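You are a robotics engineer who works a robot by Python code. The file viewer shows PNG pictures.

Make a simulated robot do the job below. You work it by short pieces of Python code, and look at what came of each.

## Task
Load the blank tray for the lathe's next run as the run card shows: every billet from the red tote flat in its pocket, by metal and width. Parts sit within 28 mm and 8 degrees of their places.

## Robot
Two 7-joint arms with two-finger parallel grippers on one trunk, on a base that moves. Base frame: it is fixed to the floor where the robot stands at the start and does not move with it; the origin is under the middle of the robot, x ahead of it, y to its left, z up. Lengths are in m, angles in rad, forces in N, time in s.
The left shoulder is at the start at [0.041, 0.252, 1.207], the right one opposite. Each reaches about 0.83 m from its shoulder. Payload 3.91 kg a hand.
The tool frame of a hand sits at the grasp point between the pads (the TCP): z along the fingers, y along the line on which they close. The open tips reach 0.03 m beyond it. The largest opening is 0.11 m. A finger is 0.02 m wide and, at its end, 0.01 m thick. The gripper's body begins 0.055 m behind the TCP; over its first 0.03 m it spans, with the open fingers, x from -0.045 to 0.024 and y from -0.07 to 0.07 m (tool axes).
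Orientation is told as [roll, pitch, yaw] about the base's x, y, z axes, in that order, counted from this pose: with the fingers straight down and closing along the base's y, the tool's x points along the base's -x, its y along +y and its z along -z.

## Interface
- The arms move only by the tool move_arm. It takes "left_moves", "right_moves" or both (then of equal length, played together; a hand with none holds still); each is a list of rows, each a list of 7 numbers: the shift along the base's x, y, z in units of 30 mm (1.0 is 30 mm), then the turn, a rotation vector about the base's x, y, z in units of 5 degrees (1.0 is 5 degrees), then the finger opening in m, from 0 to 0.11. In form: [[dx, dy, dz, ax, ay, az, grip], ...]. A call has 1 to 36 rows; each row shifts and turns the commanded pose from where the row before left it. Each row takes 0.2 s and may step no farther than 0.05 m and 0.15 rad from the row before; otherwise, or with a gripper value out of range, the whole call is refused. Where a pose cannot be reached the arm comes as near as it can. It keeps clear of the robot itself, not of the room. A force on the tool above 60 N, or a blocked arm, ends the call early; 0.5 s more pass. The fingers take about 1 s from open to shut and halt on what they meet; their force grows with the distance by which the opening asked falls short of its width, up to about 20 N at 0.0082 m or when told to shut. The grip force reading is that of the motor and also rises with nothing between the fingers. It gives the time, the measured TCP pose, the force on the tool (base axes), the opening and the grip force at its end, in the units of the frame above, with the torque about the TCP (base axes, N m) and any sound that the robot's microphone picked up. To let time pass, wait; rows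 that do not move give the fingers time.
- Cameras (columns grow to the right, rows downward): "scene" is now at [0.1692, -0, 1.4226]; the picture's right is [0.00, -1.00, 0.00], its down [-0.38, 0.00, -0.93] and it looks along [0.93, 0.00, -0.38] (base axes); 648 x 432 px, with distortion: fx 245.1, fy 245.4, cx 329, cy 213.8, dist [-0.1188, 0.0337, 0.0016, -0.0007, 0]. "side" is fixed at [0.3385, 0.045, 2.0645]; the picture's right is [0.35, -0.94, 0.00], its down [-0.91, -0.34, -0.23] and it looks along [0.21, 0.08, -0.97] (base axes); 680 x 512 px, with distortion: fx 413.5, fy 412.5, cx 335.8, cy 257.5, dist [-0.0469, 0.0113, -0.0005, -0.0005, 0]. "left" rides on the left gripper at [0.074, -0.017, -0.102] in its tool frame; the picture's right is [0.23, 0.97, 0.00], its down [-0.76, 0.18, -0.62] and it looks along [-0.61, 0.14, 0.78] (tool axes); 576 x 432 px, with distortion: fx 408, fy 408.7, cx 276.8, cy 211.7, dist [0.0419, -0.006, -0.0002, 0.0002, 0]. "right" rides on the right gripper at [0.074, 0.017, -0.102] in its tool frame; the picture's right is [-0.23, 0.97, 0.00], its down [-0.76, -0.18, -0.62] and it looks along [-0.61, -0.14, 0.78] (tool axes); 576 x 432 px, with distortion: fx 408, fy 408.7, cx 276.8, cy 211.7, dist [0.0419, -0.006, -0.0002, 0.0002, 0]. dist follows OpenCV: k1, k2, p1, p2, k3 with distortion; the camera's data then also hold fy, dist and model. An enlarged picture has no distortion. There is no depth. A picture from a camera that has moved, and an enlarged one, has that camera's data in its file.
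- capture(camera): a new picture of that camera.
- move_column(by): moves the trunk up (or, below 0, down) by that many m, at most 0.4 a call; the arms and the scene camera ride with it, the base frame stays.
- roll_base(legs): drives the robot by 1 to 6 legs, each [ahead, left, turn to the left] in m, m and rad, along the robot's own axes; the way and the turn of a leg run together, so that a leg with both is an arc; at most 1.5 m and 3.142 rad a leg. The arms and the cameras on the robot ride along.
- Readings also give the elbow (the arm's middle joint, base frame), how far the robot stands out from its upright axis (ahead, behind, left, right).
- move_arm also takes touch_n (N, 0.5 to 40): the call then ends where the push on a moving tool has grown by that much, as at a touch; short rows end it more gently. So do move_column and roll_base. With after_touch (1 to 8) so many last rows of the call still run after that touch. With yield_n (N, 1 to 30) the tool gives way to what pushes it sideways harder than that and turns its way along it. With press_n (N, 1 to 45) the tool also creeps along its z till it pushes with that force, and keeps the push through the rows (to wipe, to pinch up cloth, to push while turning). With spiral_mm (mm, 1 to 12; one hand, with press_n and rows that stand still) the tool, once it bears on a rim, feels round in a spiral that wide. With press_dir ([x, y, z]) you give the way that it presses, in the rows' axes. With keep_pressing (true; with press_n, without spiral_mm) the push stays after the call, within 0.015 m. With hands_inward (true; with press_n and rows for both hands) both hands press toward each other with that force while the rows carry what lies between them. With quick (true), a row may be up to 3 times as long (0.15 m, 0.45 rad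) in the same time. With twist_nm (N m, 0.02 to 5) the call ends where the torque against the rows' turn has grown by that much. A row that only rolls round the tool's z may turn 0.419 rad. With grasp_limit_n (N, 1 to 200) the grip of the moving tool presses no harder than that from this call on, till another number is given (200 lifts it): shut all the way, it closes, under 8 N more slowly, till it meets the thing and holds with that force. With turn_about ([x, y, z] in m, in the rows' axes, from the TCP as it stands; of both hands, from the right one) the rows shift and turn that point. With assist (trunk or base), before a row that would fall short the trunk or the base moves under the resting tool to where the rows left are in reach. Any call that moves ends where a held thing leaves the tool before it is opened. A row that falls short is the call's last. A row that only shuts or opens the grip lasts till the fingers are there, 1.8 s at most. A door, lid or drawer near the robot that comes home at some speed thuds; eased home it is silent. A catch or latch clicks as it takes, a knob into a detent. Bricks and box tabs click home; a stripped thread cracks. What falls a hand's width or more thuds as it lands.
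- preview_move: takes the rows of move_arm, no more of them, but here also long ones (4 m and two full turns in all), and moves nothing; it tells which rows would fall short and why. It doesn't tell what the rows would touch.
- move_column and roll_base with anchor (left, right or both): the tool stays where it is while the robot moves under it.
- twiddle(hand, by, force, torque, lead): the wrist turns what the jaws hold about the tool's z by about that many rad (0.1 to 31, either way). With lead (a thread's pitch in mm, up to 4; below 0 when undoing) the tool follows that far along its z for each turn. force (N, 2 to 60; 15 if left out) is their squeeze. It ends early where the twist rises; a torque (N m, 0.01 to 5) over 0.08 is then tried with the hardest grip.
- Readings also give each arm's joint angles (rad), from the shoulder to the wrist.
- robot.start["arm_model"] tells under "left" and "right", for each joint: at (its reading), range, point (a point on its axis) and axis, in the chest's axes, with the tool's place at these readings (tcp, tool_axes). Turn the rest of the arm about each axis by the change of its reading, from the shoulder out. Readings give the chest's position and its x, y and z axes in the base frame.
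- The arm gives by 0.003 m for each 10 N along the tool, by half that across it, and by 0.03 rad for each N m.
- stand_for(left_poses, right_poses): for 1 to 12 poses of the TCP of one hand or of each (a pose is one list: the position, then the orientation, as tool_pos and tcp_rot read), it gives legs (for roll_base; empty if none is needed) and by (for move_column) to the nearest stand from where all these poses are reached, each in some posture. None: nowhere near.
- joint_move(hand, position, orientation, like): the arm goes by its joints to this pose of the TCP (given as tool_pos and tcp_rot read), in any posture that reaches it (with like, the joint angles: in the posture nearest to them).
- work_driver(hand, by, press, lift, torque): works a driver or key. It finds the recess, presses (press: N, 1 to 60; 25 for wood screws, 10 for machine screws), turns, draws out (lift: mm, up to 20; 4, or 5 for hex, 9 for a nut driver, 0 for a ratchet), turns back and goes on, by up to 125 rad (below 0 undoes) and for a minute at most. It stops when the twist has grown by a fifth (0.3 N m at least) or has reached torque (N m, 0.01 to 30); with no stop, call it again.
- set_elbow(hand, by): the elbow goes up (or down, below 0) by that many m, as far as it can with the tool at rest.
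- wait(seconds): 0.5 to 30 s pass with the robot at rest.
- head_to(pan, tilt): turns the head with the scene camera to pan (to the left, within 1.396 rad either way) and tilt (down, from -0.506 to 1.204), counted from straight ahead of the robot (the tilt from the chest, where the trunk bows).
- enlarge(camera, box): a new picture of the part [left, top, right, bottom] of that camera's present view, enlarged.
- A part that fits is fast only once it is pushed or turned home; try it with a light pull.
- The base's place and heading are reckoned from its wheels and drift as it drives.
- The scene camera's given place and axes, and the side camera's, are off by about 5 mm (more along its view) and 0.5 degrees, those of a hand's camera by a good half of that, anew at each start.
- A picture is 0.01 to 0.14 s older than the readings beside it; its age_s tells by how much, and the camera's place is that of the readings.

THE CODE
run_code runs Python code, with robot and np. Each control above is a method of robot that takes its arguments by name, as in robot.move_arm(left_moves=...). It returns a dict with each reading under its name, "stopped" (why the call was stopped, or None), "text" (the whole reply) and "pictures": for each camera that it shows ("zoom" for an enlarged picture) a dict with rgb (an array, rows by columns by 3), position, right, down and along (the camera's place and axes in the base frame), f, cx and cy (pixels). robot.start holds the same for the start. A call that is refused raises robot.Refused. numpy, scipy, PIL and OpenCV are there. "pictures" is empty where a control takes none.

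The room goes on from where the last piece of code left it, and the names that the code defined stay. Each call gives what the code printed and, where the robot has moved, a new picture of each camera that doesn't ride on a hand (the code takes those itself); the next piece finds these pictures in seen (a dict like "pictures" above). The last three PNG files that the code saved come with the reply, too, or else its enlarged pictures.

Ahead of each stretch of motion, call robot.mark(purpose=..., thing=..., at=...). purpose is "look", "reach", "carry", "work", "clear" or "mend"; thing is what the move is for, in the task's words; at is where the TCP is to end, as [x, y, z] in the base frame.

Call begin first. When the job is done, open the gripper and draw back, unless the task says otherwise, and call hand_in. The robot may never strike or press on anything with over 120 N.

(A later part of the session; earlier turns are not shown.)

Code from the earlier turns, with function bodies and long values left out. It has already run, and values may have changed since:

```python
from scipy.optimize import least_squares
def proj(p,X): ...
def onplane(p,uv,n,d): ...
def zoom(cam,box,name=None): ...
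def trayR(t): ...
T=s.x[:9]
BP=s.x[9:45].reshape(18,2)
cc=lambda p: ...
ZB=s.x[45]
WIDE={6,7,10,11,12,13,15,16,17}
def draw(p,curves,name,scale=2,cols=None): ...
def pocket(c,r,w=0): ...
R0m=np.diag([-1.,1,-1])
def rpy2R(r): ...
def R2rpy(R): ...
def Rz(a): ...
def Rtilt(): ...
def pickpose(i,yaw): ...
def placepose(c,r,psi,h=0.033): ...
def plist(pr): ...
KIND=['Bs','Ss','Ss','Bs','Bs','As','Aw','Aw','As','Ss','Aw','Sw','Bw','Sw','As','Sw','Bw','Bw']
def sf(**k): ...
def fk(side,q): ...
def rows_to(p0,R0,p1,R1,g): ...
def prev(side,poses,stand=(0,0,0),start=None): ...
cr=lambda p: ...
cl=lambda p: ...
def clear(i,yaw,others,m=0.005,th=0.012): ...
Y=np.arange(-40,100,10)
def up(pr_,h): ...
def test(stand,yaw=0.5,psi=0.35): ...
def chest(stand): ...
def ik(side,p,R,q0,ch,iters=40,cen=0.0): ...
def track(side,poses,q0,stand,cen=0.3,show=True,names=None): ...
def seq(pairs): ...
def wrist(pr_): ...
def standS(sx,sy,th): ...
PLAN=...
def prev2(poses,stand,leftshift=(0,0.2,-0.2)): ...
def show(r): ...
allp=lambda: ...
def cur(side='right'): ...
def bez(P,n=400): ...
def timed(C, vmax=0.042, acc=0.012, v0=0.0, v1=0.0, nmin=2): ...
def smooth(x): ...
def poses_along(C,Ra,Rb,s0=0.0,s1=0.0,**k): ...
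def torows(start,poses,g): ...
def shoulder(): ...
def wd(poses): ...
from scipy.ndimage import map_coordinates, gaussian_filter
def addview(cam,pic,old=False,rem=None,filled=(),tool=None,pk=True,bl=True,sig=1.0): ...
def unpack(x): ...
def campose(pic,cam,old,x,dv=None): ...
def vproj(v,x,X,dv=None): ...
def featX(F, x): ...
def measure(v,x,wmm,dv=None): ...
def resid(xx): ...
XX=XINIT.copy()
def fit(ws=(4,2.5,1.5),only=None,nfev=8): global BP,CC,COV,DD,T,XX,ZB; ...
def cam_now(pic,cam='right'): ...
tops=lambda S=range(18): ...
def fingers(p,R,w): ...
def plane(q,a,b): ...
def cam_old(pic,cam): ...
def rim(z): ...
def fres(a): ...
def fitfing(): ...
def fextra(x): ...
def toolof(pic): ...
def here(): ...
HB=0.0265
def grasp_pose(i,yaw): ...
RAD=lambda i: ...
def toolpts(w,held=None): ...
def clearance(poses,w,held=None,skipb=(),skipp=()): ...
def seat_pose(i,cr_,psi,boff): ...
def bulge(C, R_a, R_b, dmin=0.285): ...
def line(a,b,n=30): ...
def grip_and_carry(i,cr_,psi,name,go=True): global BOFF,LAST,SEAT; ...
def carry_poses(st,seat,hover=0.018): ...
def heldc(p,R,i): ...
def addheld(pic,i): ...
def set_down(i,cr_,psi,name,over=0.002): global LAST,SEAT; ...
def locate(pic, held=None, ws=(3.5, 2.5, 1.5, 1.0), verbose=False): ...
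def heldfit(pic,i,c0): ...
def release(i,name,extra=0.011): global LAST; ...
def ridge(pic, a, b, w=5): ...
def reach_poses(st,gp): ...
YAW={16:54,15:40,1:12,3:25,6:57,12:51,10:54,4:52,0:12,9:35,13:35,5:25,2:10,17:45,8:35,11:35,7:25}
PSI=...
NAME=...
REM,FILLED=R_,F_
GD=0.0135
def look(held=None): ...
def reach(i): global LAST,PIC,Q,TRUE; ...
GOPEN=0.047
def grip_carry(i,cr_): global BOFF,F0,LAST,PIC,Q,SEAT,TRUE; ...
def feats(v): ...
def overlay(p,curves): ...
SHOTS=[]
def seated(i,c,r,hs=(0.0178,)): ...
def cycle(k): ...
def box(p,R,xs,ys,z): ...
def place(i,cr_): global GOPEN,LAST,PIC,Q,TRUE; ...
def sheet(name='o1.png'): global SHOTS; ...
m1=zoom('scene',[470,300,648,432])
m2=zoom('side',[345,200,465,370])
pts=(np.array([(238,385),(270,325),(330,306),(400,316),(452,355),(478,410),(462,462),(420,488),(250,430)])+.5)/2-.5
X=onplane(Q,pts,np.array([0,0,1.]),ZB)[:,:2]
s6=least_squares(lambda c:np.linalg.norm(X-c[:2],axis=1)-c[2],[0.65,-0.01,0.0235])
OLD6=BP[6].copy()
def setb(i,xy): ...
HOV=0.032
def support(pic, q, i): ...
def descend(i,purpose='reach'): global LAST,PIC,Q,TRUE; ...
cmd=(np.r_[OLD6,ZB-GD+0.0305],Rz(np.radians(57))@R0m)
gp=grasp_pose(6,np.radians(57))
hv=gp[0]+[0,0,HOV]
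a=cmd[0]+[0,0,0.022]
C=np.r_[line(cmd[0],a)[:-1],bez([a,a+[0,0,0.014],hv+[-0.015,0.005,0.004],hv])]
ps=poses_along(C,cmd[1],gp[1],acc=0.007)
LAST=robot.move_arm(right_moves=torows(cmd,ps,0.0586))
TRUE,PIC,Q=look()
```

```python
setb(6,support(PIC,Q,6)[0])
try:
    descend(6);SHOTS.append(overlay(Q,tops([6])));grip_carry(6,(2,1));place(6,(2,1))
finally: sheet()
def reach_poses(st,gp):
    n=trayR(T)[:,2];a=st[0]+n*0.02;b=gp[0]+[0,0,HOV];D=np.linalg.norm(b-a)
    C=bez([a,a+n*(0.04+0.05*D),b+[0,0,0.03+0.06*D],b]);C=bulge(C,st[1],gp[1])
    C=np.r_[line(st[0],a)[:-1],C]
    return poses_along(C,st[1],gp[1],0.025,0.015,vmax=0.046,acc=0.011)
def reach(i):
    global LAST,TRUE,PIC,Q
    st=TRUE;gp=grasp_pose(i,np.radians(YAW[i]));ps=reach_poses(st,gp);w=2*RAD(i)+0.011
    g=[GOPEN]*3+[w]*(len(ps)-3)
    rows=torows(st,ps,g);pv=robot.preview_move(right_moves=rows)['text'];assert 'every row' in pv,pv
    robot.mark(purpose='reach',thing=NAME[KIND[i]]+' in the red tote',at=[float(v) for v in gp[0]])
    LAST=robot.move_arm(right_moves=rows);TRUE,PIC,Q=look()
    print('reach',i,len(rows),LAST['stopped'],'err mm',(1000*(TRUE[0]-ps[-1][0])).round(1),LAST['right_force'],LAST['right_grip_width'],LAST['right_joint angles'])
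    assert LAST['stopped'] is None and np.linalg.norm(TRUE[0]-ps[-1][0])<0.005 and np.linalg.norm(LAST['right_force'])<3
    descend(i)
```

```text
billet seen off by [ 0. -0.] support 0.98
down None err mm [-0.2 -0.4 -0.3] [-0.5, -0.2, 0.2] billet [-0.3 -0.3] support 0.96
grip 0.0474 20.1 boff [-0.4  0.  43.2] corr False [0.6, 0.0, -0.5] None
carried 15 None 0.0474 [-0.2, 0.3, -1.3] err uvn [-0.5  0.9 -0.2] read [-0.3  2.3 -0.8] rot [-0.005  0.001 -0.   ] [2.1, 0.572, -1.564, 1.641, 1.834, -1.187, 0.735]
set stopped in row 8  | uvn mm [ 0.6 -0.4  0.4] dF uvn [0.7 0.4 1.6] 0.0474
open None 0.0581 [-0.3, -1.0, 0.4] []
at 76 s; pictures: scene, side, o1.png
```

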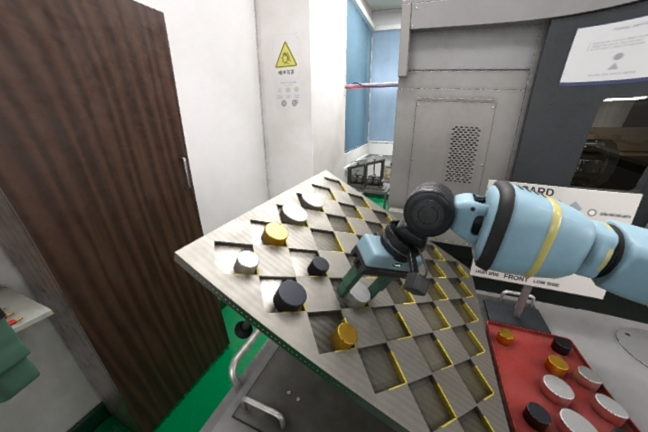

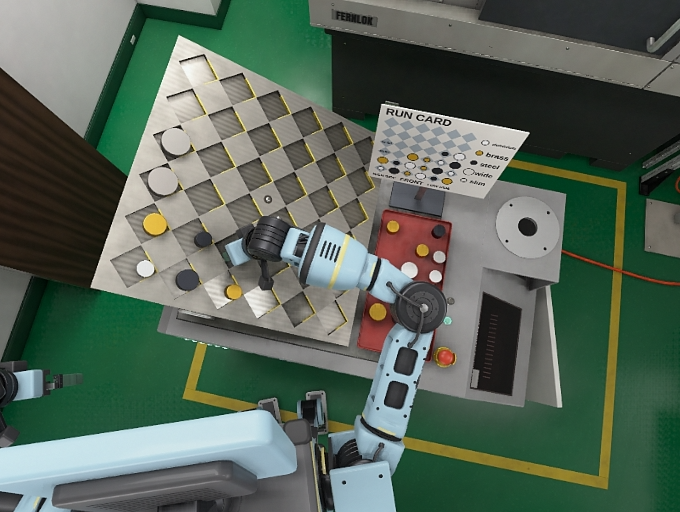

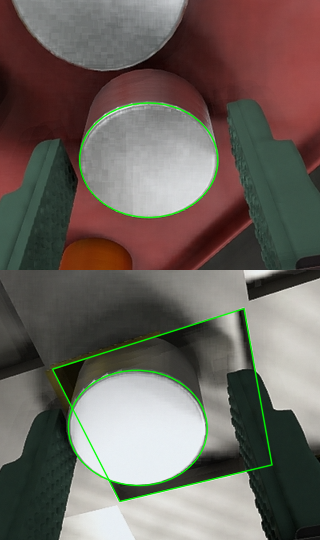

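```python
try:
    for k in (6,7): cycle(k)
finally: sheet()
```

```text
--- 6 12 Bw (2, 2)
reach 12 14 None err mm [ 0.4  0.6 -0.7] [0.3, -1.0, 0.9] 0.0581 [1.936, 1.379, -1.81, 2.208, 1.468, -1.419, 0.461]
billet seen off by [-0.1  0.2] support 0.83
down None err mm [ 0.4 -0.4  0.6] [-0.1, -1.4, -1.3] billet [ 0.1 -0.1] support 0.85
grip 0.0477 19.9 boff [ 0.2  0.  44.1] corr False [-0.7, -0.5, 0.7] None
carried 15 None 0.0473 [0.3, 0.3, -3.9] err uvn [-0.2  0.6 -0.1] read [-1.1  1.1 -0.7] rot [-0.005 -0.004  0.   ] [2.072, 0.459, -1.555, 1.199, 1.915, -1.272, 0.485]
set stopped in row 8  | uvn mm [ 0.7 -1.   0.6] dF uvn [ 0.1 -2.   2. ] 0.0473
open None 0.0586 [-0.4, 0.2, -0.3] []
--- 7 10 Aw (3, 0)
reach 10 15 None err mm [ 0.6  0.4 -1.3] [0.9, -0.4, 0.7] 0.0586 [1.894, 1.422, -1.759, 1.932, 1.508, -1.405, 0.084]
billet seen off by [ 0.1 -0.4] support 0.90
down None err mm [ 0.2  0.5 -0.1] [-1.1, -0.1, 0.4] billet [ 0.1 -0.2] support 0.90
grip 0.0473 19.8 boff [ 0.3  0.  43.4] corr False [1.0, -0.4, 0.3] None
carried 14 None 0.0473 [-0.5, -0.4, -1.5] err uvn [-1.   0.8  0.4] read [-0.4  1.1 -0.1] rot [-0.     0.002  0.001] [2.089, 0.878, -1.604, 2.199, 1.691, -1.091, 0.965]
set stopped in row 7  | uvn mm [ 0.2 -0.6  0.5] dF uvn [-1.3  0.9  1.1] 0.0473
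open None 0.058 [-0.5, 0.2, 0.6] []
at 99 s; pictures: scene, side, o1.png
```

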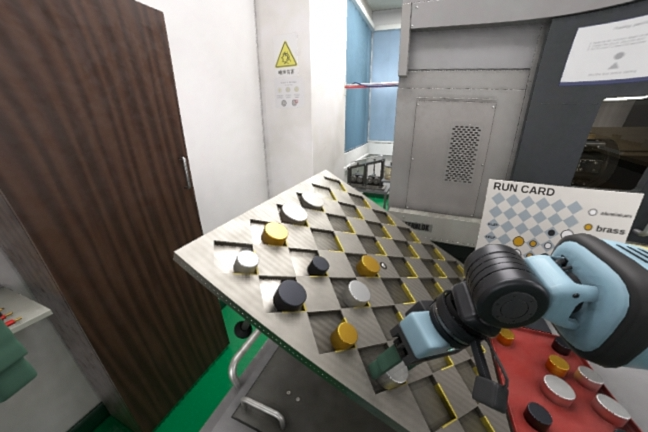

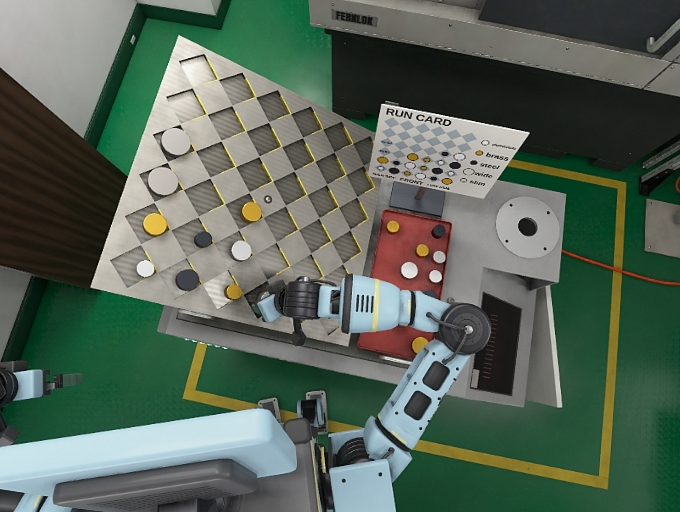

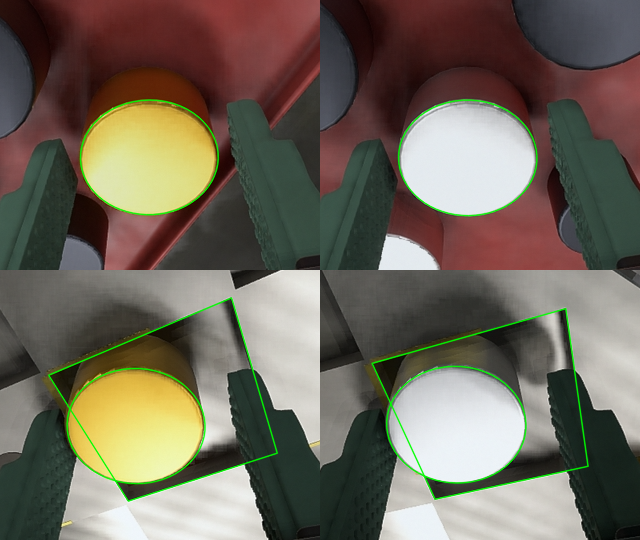

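```python
try:
    for k in (8,9,10): cycle(k)
finally: sheet()
```

```text
--- 8 4 Bs (3, 1)
reach 4 15 None err mm [-1.7  0.1 -1.4] [0.3, 0.1, -0.6] 0.047 [1.897, 1.147, -1.761, 1.304, 1.628, -1.398, -0.241]
billet seen off by [ 0.1 -0.1] support 0.92
down None err mm [ 0.7 -0.3  0.6] [-0.4, -1.0, 0.2] billet [ 0.2 -0.3] support 0.96
grip 0.0351 20.0 boff [ 0.4  0.  44.1] corr False [0.0, -0.4, 0.4] None
carried 15 None 0.035 [-0.4, 0.6, -2.9] err uvn [1.9 0.5 1.4] read [2.2 1.3 1.4] rot [-0.012  0.001  0.002] [2.037, 0.862, -1.59, 1.873, 1.798, -1.148, 0.745]
set stopped in row 6  | uvn mm [-0.6  0.2  0.9] dF uvn [1.3 0.4 1.5] 0.035
open None 0.0473 [-0.5, 0.4, -0.1] []
--- 9 0 Bs (3, 2)
reach 0 13 None err mm [-1.4  0.2 -0.6] [-0.4, -0.4, 0.4] 0.0473 [1.883, 0.817, -1.778, 0.99, 1.686, -1.407, 0.463]
billet seen off by [-0.  -0.1] support 1.00
down None err mm [ 1.2  0.6 -0.2] [0.7, 0.8, 0.0] billet [-0.   0.1] support 0.94
grip 0.0354 20.6 boff [ 1.3  0.  43.3] corr False [-0.1, -0.6, 0.0] None
carried 13 None 0.0354 [-0.5, 0.1, -3.2] err uvn [-1.4 -1.   0.1] read [-1.6  0.6 -0.7] rot [-0.001 -0.     0.003] [2.014, 0.735, -1.595, 1.45, 1.906, -1.199, 0.778]
set stopped in row 7  | uvn mm [0.7 0.1 0.8] dF uvn [-0.6  0.2  0.3] 0.0354
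open None 0.0474 [0.6, -0.6, -0.4] []
--- 10 9 Ss (4, 0)
reach 9 12 None err mm [ 2.  -0.4 -0.9] [1.2, -0.6, 0.2] 0.0474 [1.967, 1.297, -1.82, 1.97, 1.522, -1.405, 0.583]
billet seen off by [-0.3 -0.1] support 0.85
down None err mm [-0.9  0.6  1.2] [-0.6, -0.4, 0.1] billet [-0.5  0.1] support 0.85
grip 0.035 19.5 boff [-0.4  0.  44.7] corr False [0.0, 0.0, 0.5] None
carried 11 None 0.035 [-0.5, 0.4, -2.3] err uvn [ 0.2  0.4 -0.2] read [-0.5  1.9  0.1] rot [-0.001  0.002 -0.005] [2.0, 1.213, -1.656, 2.356, 1.648, -1.051, 1.028]
set stopped in row 7  | uvn mm [-0.3  0.5  0.3] dF uvn [0.7 1.2 0.7] 0.035
open None 0.0471 [-0.8, -0.1, 0.4] []
at 131 s; pictures: scene, side, o1.png
```

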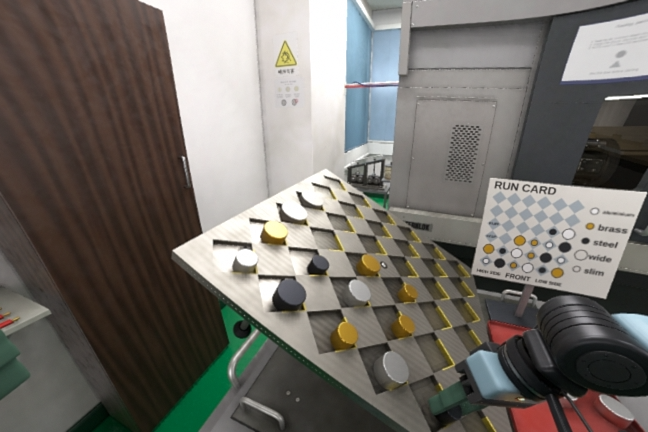

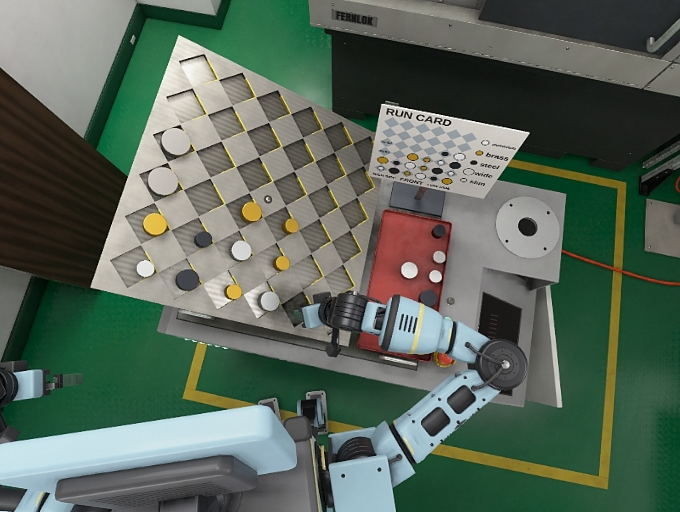

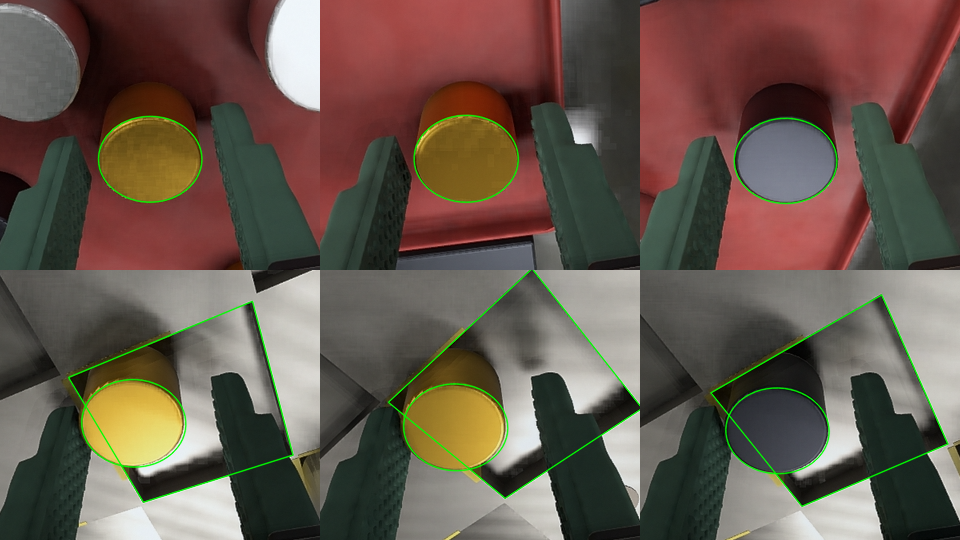

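```python
try:
    for k in (11,12,13): cycle(k)
finally: sheet()
```

```text
--- 11 13 Sw (4, 1)
reach 13 11 None err mm [-1.6  0.2 -0.1] [0.3, -0.1, -0.3] 0.0591 [1.88, 1.578, -1.721, 2.201, 1.473, -1.44, 0.538]
billet seen off by [ 0.1 -0.1] support 0.94
down None err mm [ 2.3  0.2 -1.4] [0.3, -0.2, -0.5] billet [-0. -0.] support 0.88
grip 0.0477 19.9 boff [ 1.9  0.  42.1] corr False [0.0, 0.0, 0.3] None
carried 12 None 0.0477 [-0.5, -0.1, -4.0] err uvn [ 0.6 -1.1 -0. ] read [ 1.2 -0.2 -0.3] rot [0.007 0.001 0.   ] [1.922, 1.101, -1.553, 1.995, 1.768, -1.114, 0.747]
set stopped in row 8  | uvn mm [-1.2  0.5  0.9] dF uvn [-0.5  0.6  0.7] 0.0477
open None 0.0584 [-0.3, -0.6, -0.3] []
--- 12 5 As (4, 2)
reach 5 13 None err mm [0.9 1.  0. ] [0.2, -0.2, -0.4] 0.0476 [1.841, 1.234, -1.655, 1.286, 1.595, -1.447, 0.134]
billet seen off by [0.1 0.1] support 0.98
down None err mm [-0.9  0.1 -1.2] [-0.1, 0.0, 0.0] billet [0.  0.1] support 0.96
grip 0.035 18.6 boff [-0.9  0.  42.3] corr False [0.2, -0.5, -0.5] None
carried 13 None 0.035 [0.1, 0.1, -0.3] err uvn [-0.9 -0.1  2.2] read [-1.5  0.8  2.2] rot [ 0.001  0.001 -0.   ] [1.89, 0.965, -1.52, 1.585, 1.862, -1.197, 0.67]
set stopped in row 6  | uvn mm [1.1 0.3 1.6] dF uvn [-0.  -0.4 -0.3] 0.035
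open None 0.0469 [-0.3, -0.1, -0.3] []
--- 13 2 Ss (4, 3)
reach 2 13 None err mm [-0.8 -0.7 -0.3] [-0.6, 0.0, -0.5] 0.0469 [1.836, 0.929, -1.646, 0.745, 1.634, -1.461, 0.157]
billet seen off by [0. 0.] support 0.98
down None err mm [ 1.6 -0.4  0.3] [-0.3, -0.4, -0.3] billet [0.1 0. ] support 0.94
grip 0.0356 20.4 boff [ 1.5  0.  43.8] corr False [0.3, 0.4, 0.8] None
carried 13 None 0.0356 [0.3, -0.3, -2.5] err uvn [-1.9 -1.8 -0.5] read [-2.3 -1.6 -2.1] rot [ 0.002  0.002 -0.003] [1.866, 0.709, -1.461, 0.995, 1.916, -1.332, 0.524]
set stopped in row 7  | uvn mm [0.3 0.6 1.1] dF uvn [0.1 0.4 0.3] 0.0356
open None 0.0477 [-0.9, 0.3, -0.9] []
at 163 s; pictures: scene, side, o1.png
```

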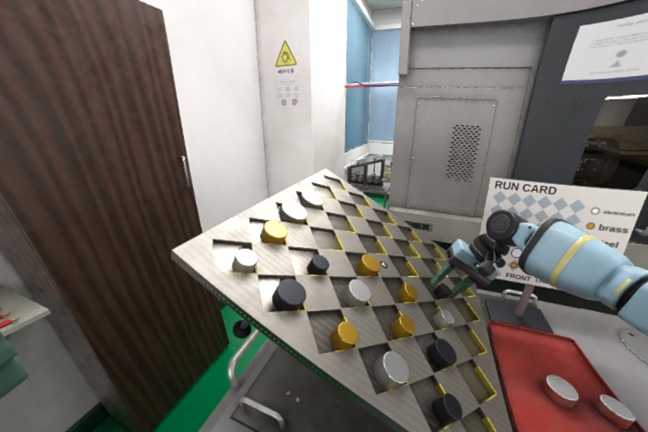

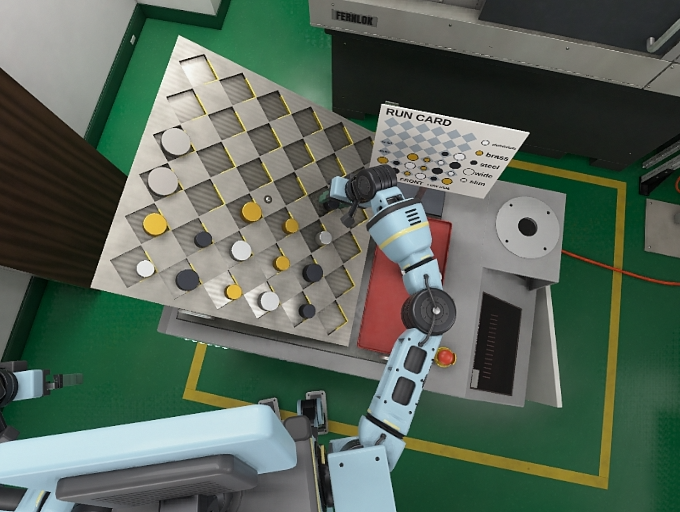

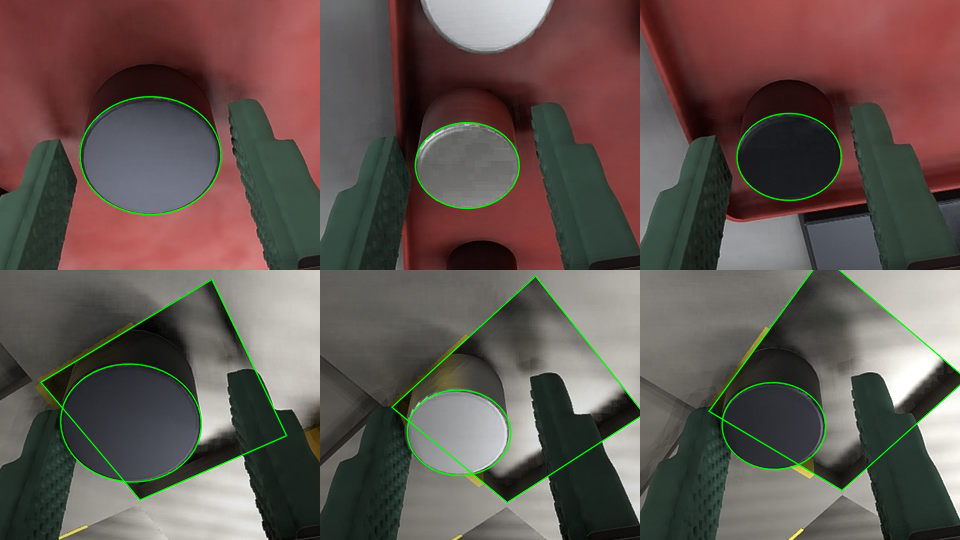

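```python
YAW[17]=38
R_,F_=set(REM),set(FILLED);st=TRUE;prevp=(4,3)
for i,cr_ in PLAN[14:]:
    gp=grasp_pose(i,np.radians(YAW[i]));ps=reach_poses(st,gp);c1=clearance(ps,2*RAD(i)+0.011,None)
    seat=seat_pose(i,cr_,np.radians(PSI[cr_]),np.array([0,0,0.0305-GD+HB]));ps2=carry_poses(gp,seat);c2=clearance(ps2,2*RAD(i),i,skipb=[i])
    print(i,cr_,wd(ps),c1.T,wd(ps2),c2.T,sep='\n')
    REM.discard(i);FILLED.add(cr_);st=seat;prevp=cr_
REM,FILLED=R_,F_
try:
    for k in (14,15): cycle(k)
finally: sheet()
```

```text
17
(5, 0)
(np.float64(0.301), np.float64(0.593))
[[203 208 205 185 152 124 105  95  92  79  70  50  36  24  19]
 [ 10  26  46  61  73  81  87  92  95 102 117 132 144 142 139]
 [  0   9  29  44  56  68  92 115 142 164 179 189 198 203 203]
 [ 50  53  66  90 119 148 177 206 236 265 293 315 329 335 335]]
(np.float64(0.29), np.float64(0.307))
[[ 86  86  87  95 109 134 162 168 169 168 167]
 [123 131 143 130 105  80  64  46  28  14   9]
 [203 203 199 187 170 136  94  61  37  27  26]
 [338 333 336 337 334 330 325 320 316 314 313]]
8
(5, 1)
(np.float64(0.292), np.float64(0.489))
[[162 167 164 151 117  87  66  56  46  35  24  19]
 [  9  24  44  61  75  85 101 123 143 152 149 146]
 [  0   7  27  44  60  89 126 166 187 198 202 201]
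 [311 313 309 292 268 242 216 189 167 151 143 142]]
(np.float64(0.39), np.float64(0.492))
[[ 19  20  26  43  57  71  94 116 125 119 116]
 [132 140 151 141 114  86  67  48  29  14   9]
 [195 198 199 191 162 125  91  65  47  38  37]
 [145 140 147 161 178 194 208 218 223 222 221]]
11
(5, 2)
(np.float64(0.39), np.float64(0.425))
[[109 117 112  89  70  57  48  36  24  19]
 [  9  25  46  64  78  97 122 141 142 139]
 [  0   8  29  47  63  95 127 136 136 134]
 [219 222 224 223 220 217 213 209 206 205]]
(np.float64(0.426), np.float64(0.488))
[[ 47  47  43  45  57  67  84 102 115 111 107]
 [124 132 144 128 105  81  66  48  29  14   9]
 [124 129 137 133 104  81  59  46  36  25  23]
 [208 203 204 197 184 169 154 140 132 128 127]]
7
(5, 3)
(np.float64(0.474), np.float64(0.489))
[[ 98 103 112 104  85  66  57  49  39  29  22  19]
 [  7  15  29  44  55  61  63  67  75  81  83  83]
 [  0   0  12  27  38  44  51  67  82  90  86  84]
 [125 126 129 132 137 143 147 150 150 150 149 148]]
(np.float64(0.476), np.float64(0.586))
[[1000 1000 1000 1000 1000 1000 1000 1000 1000 1000 1000 1000]
 [  75   84   86   81   76   67   62   52   38   23   12    9]
 [  65   71   84   86   70   59   49   42   40   31   25   24]
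 [ 151  145  147  143  130  111   90   72   58   50   47   46]]
--- 14 17 Bw (5, 0)
reach 17 15 None err mm [ 1.2 -0.5  2.2] [-0.6, 0.6, 0.7] 0.0583 [1.784, 1.899, -1.656, 2.347, 1.463, -1.407, 0.305]
billet seen off by [ 0.1 -0.1] support 0.92
down None err mm [-0.5  1.2 -0.9] [-0.1, 0.6, 0.1] billet [ 0.1 -0. ] support 0.92
grip 0.0472 20.4 boff [ 0.3  0.  42.6] corr False [0.2, 0.3, 0.1] None
carried 11 None 0.0471 [0.1, 0.9, -4.4] err uvn [ 1.2 -0.4 -1.1] read [ 3.2 -0.2 -1.4] rot [-0.006 -0.004 -0.001] [1.763, 1.484, -1.566, 2.388, 1.637, -1.018, 0.606]
set stopped in row 8  | uvn mm [-0.3 -0.4 -1. ] dF uvn [ 0.7 -0.7  1.2] 0.0471
open None 0.0581 [-0.4, 0.5, -0.2] []
--- 15 8 As (5, 1)
reach 8 12 None err mm [-1.3 -0.7  0.5] [-0.6, -0.8, -0.2] 0.0473 [1.724, 1.414, -1.524, 1.6, 1.543, -1.45, 0.087]
billet seen off by [-0.  0.] support 0.96
down None err mm [ 1.4  1.2 -0.2] [0.8, 0.2, -0.2] billet [-0.1  0.1] support 0.81
grip 0.0348 18.7 boff [ 2.   0.  43.3] corr False [0.7, 0.1, -0.1] None
carried 11 None 0.0348 [0.5, 0.0, -0.1] err uvn [-0.6  0.2 -0.1] read [-0.3  0.7 -2. ] rot [-0.001  0.007 -0.001] [1.689, 1.335, -1.456, 2.007, 1.785, -1.091, 0.522]
set stopped in row 8  | uvn mm [ 2.1 -0.4 -0.3] dF uvn [ 0.2 -1.   0.8] 0.0348
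open None 0.0467 [0.4, 0.3, -0.4] []
at 184 s; pictures: scene, side, o1.png
```

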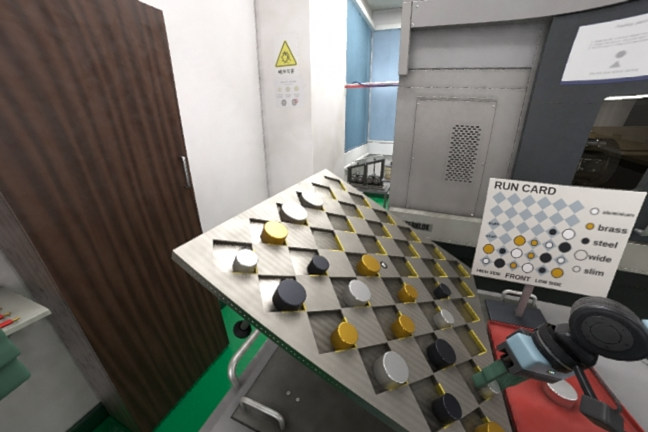

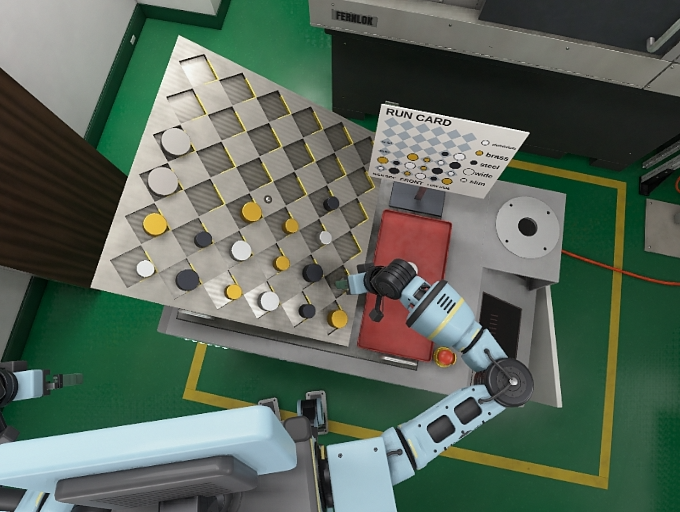

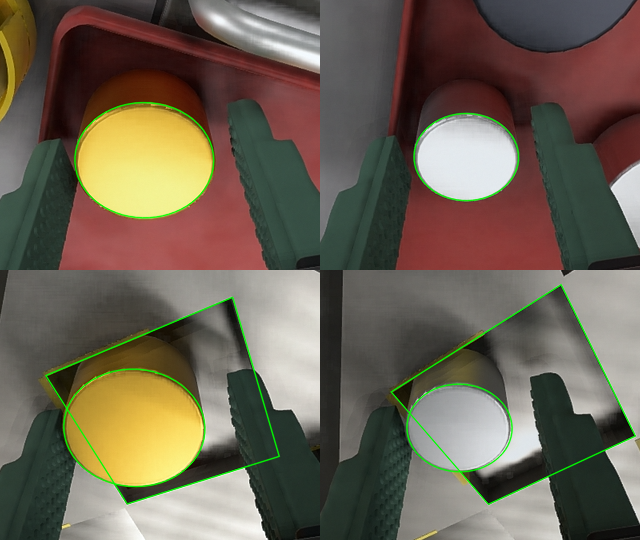

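```python
try:
    for k in (16,17): cycle(k)
finally: sheet()
```

```text
--- 16 11 Sw (5, 2)
reach 11 10 None err mm [-0.6  0.3  1.1] [0.3, -0.3, 0.8] 0.0588 [1.6, 1.562, -1.426, 1.883, 1.525, -1.429, 0.229]
billet seen off by [0. 0.] support 0.85
down None err mm [ 1.7 -0.  -1.6] [-0.2, -0.1, 0.3] billet [-0.1  0.1] support 0.79
grip 0.0477 20.2 boff [ 1.5  0.  41.9] corr False [-1.4, -0.1, 0.4] None
carried 11 None 0.0477 [-0.1, -0.7, -2.7] err uvn [-0.9 -1.7 -0.8] read [-0.8 -1.1 -1.2] rot [-0.01   0.005  0.004] [1.667, 1.115, -1.365, 1.593, 1.831, -1.22, 0.379]
set stopped in row 8  | uvn mm [ 0.9 -0.3  1.1] dF uvn [-0.6 -0.8 -0.4] 0.0477
open None 0.0582 [0.3, -0.3, -0.1] []
--- 17 7 Aw (5, 3)
reach 7 12 None err mm [-0.   0.1 -0.5] [-0.3, -0.1, 0.0] 0.0582 [1.747, 1.288, -1.531, 1.663, 1.518, -1.471, 0.457]
billet seen off by [-0.  0.] support 0.98
down None err mm [ 0.8  0.4 -0.5] [-0.3, 0.5, -0.5] billet [ 0. -0.] support 0.96
grip 0.0469 20.2 boff [ 0.9  0.  43. ] corr False [-0.8, -0.4, 0.1] None
carried 12 None 0.0468 [0.8, -0.1, -1.5] err uvn [-0.1 -0.6 -0.1] read [-0.7  0.4 -1. ] rot [-0.005  0.005 -0.001] [1.716, 0.845, -1.335, 1.016, 1.866, -1.354, 0.386]
set stopped in row 7  | uvn mm [ 0.4 -0.8  0.5] dF uvn [ 0.4 -1.2  1.2] 0.0468
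open None 0.0587 [0.4, 0.1, -0.4] []
at 204 s; pictures: scene, side, o1.png
```

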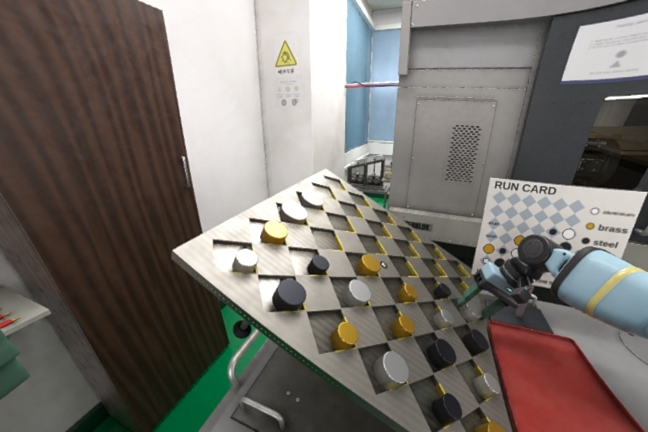

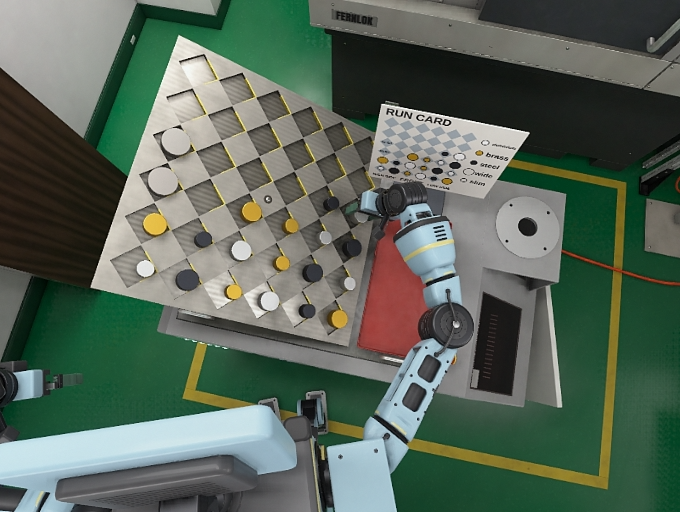

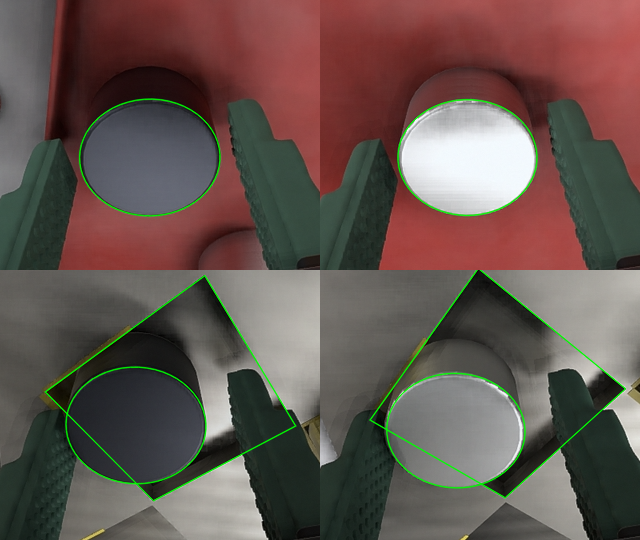

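```python
st=TRUE;n=trayR(T)[:,2];a=st[0]+n*0.025;goal=np.array([0.50,-0.20,1.13]);Rg=Rz(np.radians(25))@R0m
C=np.r_[line(st[0],a)[:-1],bez([a,a+n*0.06,goal+[0.08,0.08,0.0],goal])]
ps=poses_along(C,st[1],Rg,0.03,0.0,vmax=0.046,acc=0.011)
g=[GOPEN]*3+list(np.linspace(GOPEN+0.01,0.11,5))+[0.11]*(len(ps)-8)
print(wd(ps),clearance(ps,0.07).T)
rows=torows(st,ps,g);pv=robot.preview_move(right_moves=rows)['text'];assert 'every row' in pv,pv
robot.mark(purpose='clear',thing='loaded blank tray',at=[float(v) for v in goal])
LAST=robot.move_arm(right_moves=rows);show(LAST)
f1=zoom('side',[90,110,400,355]);f2=zoom('scene',[200,180,520,432])
cu=[seated(i,*cr_)[0] for i,cr_ in PLAN]
draw(cam_old(f1,'side'),cu,'o1.png');draw(cam_now(f2,'scene'),cu,'o2.png')
f3=zoom('scene',[470,170,648,305],'card3.png')
```

```text
(np.float64(0.387), np.float64(0.587)) [[1000 1000 1000 1000 1000 1000 1000 1000 1000 1000 1000 1000 1000 1000]
 [   9   23   47   73  101  125  148  169  189  210  226  238  245  247]
 [   0    6   30   57   84  108  131  154  177  198  218  233  239  241]
 [  44   46   54   72  100  129  159  191  222  254  280  314  326  330]]
{'t': 207.6, 'stopped': None, 'right_tool_pos': [0.5005, -0.2015, 1.1315], 'right_tcp_rot': [0.002, -0.004, 0.432], 'right_force': [-1.7, 0.4, -0.3], 'right_grip_width': 0.1102, 'right_finger_force': 0.1, 'right_joint angles': [1.95, 1.772, -1.243, 2.035, 1.74, -1.908, 0.372], 'right_elbow': [0.2794, -0.3902, 1.2129], 'chest position': [0.0087, 0.1289, 1.2121]}
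at 208 s; pictures: scene, side, o1.png, o2.png, card3.png
```

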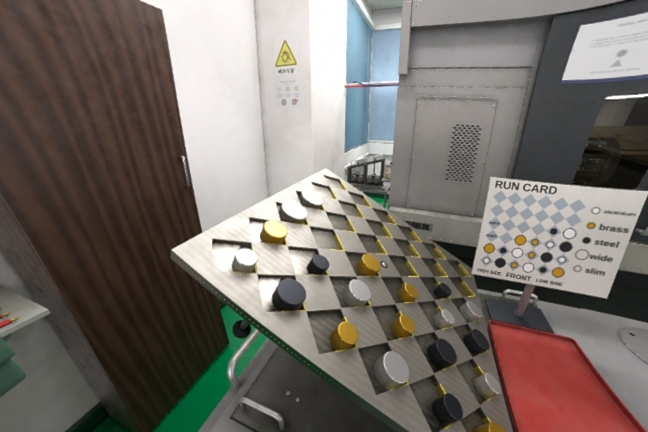

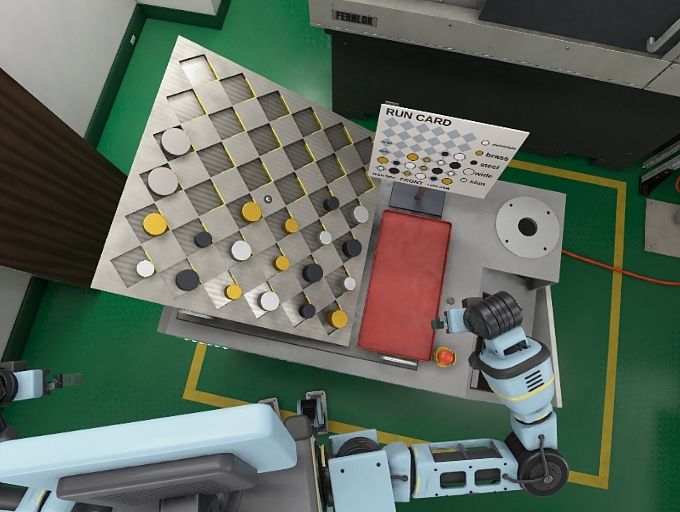

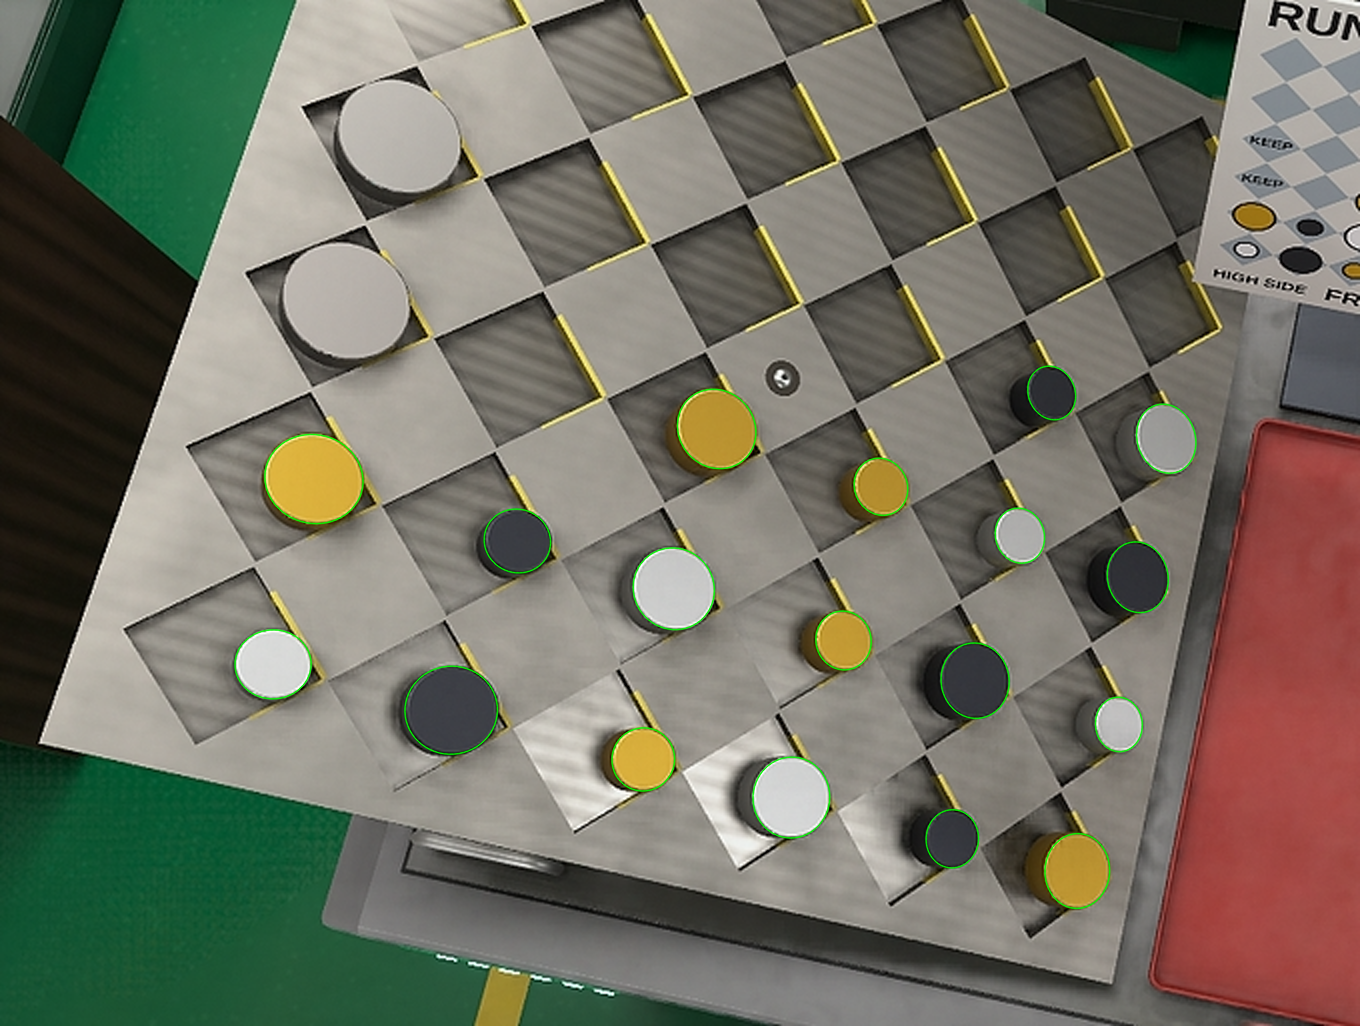

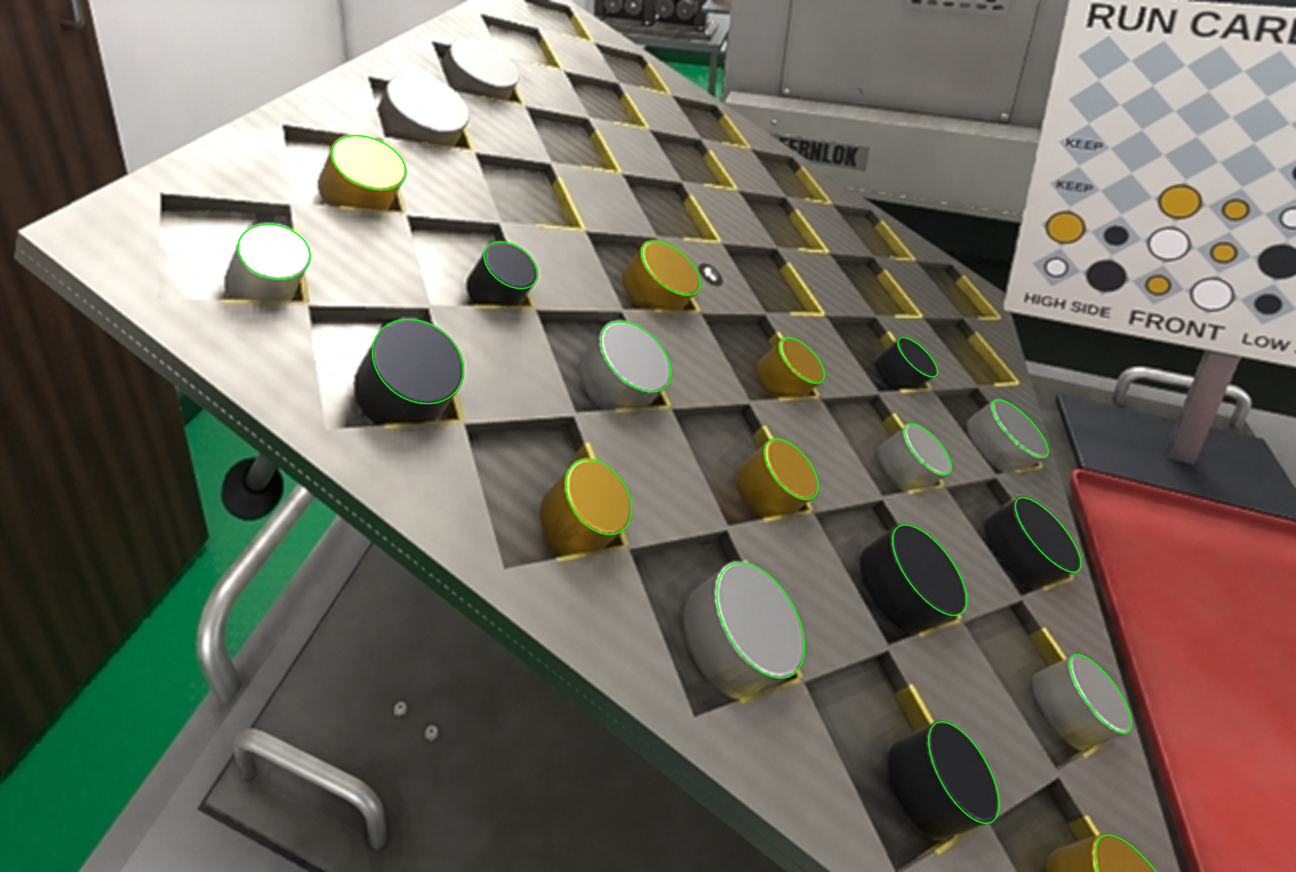

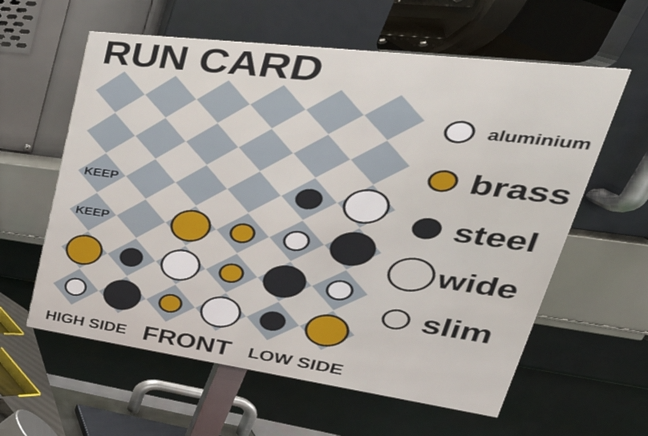

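Request:
hand_in()

```text
Handed in.
```

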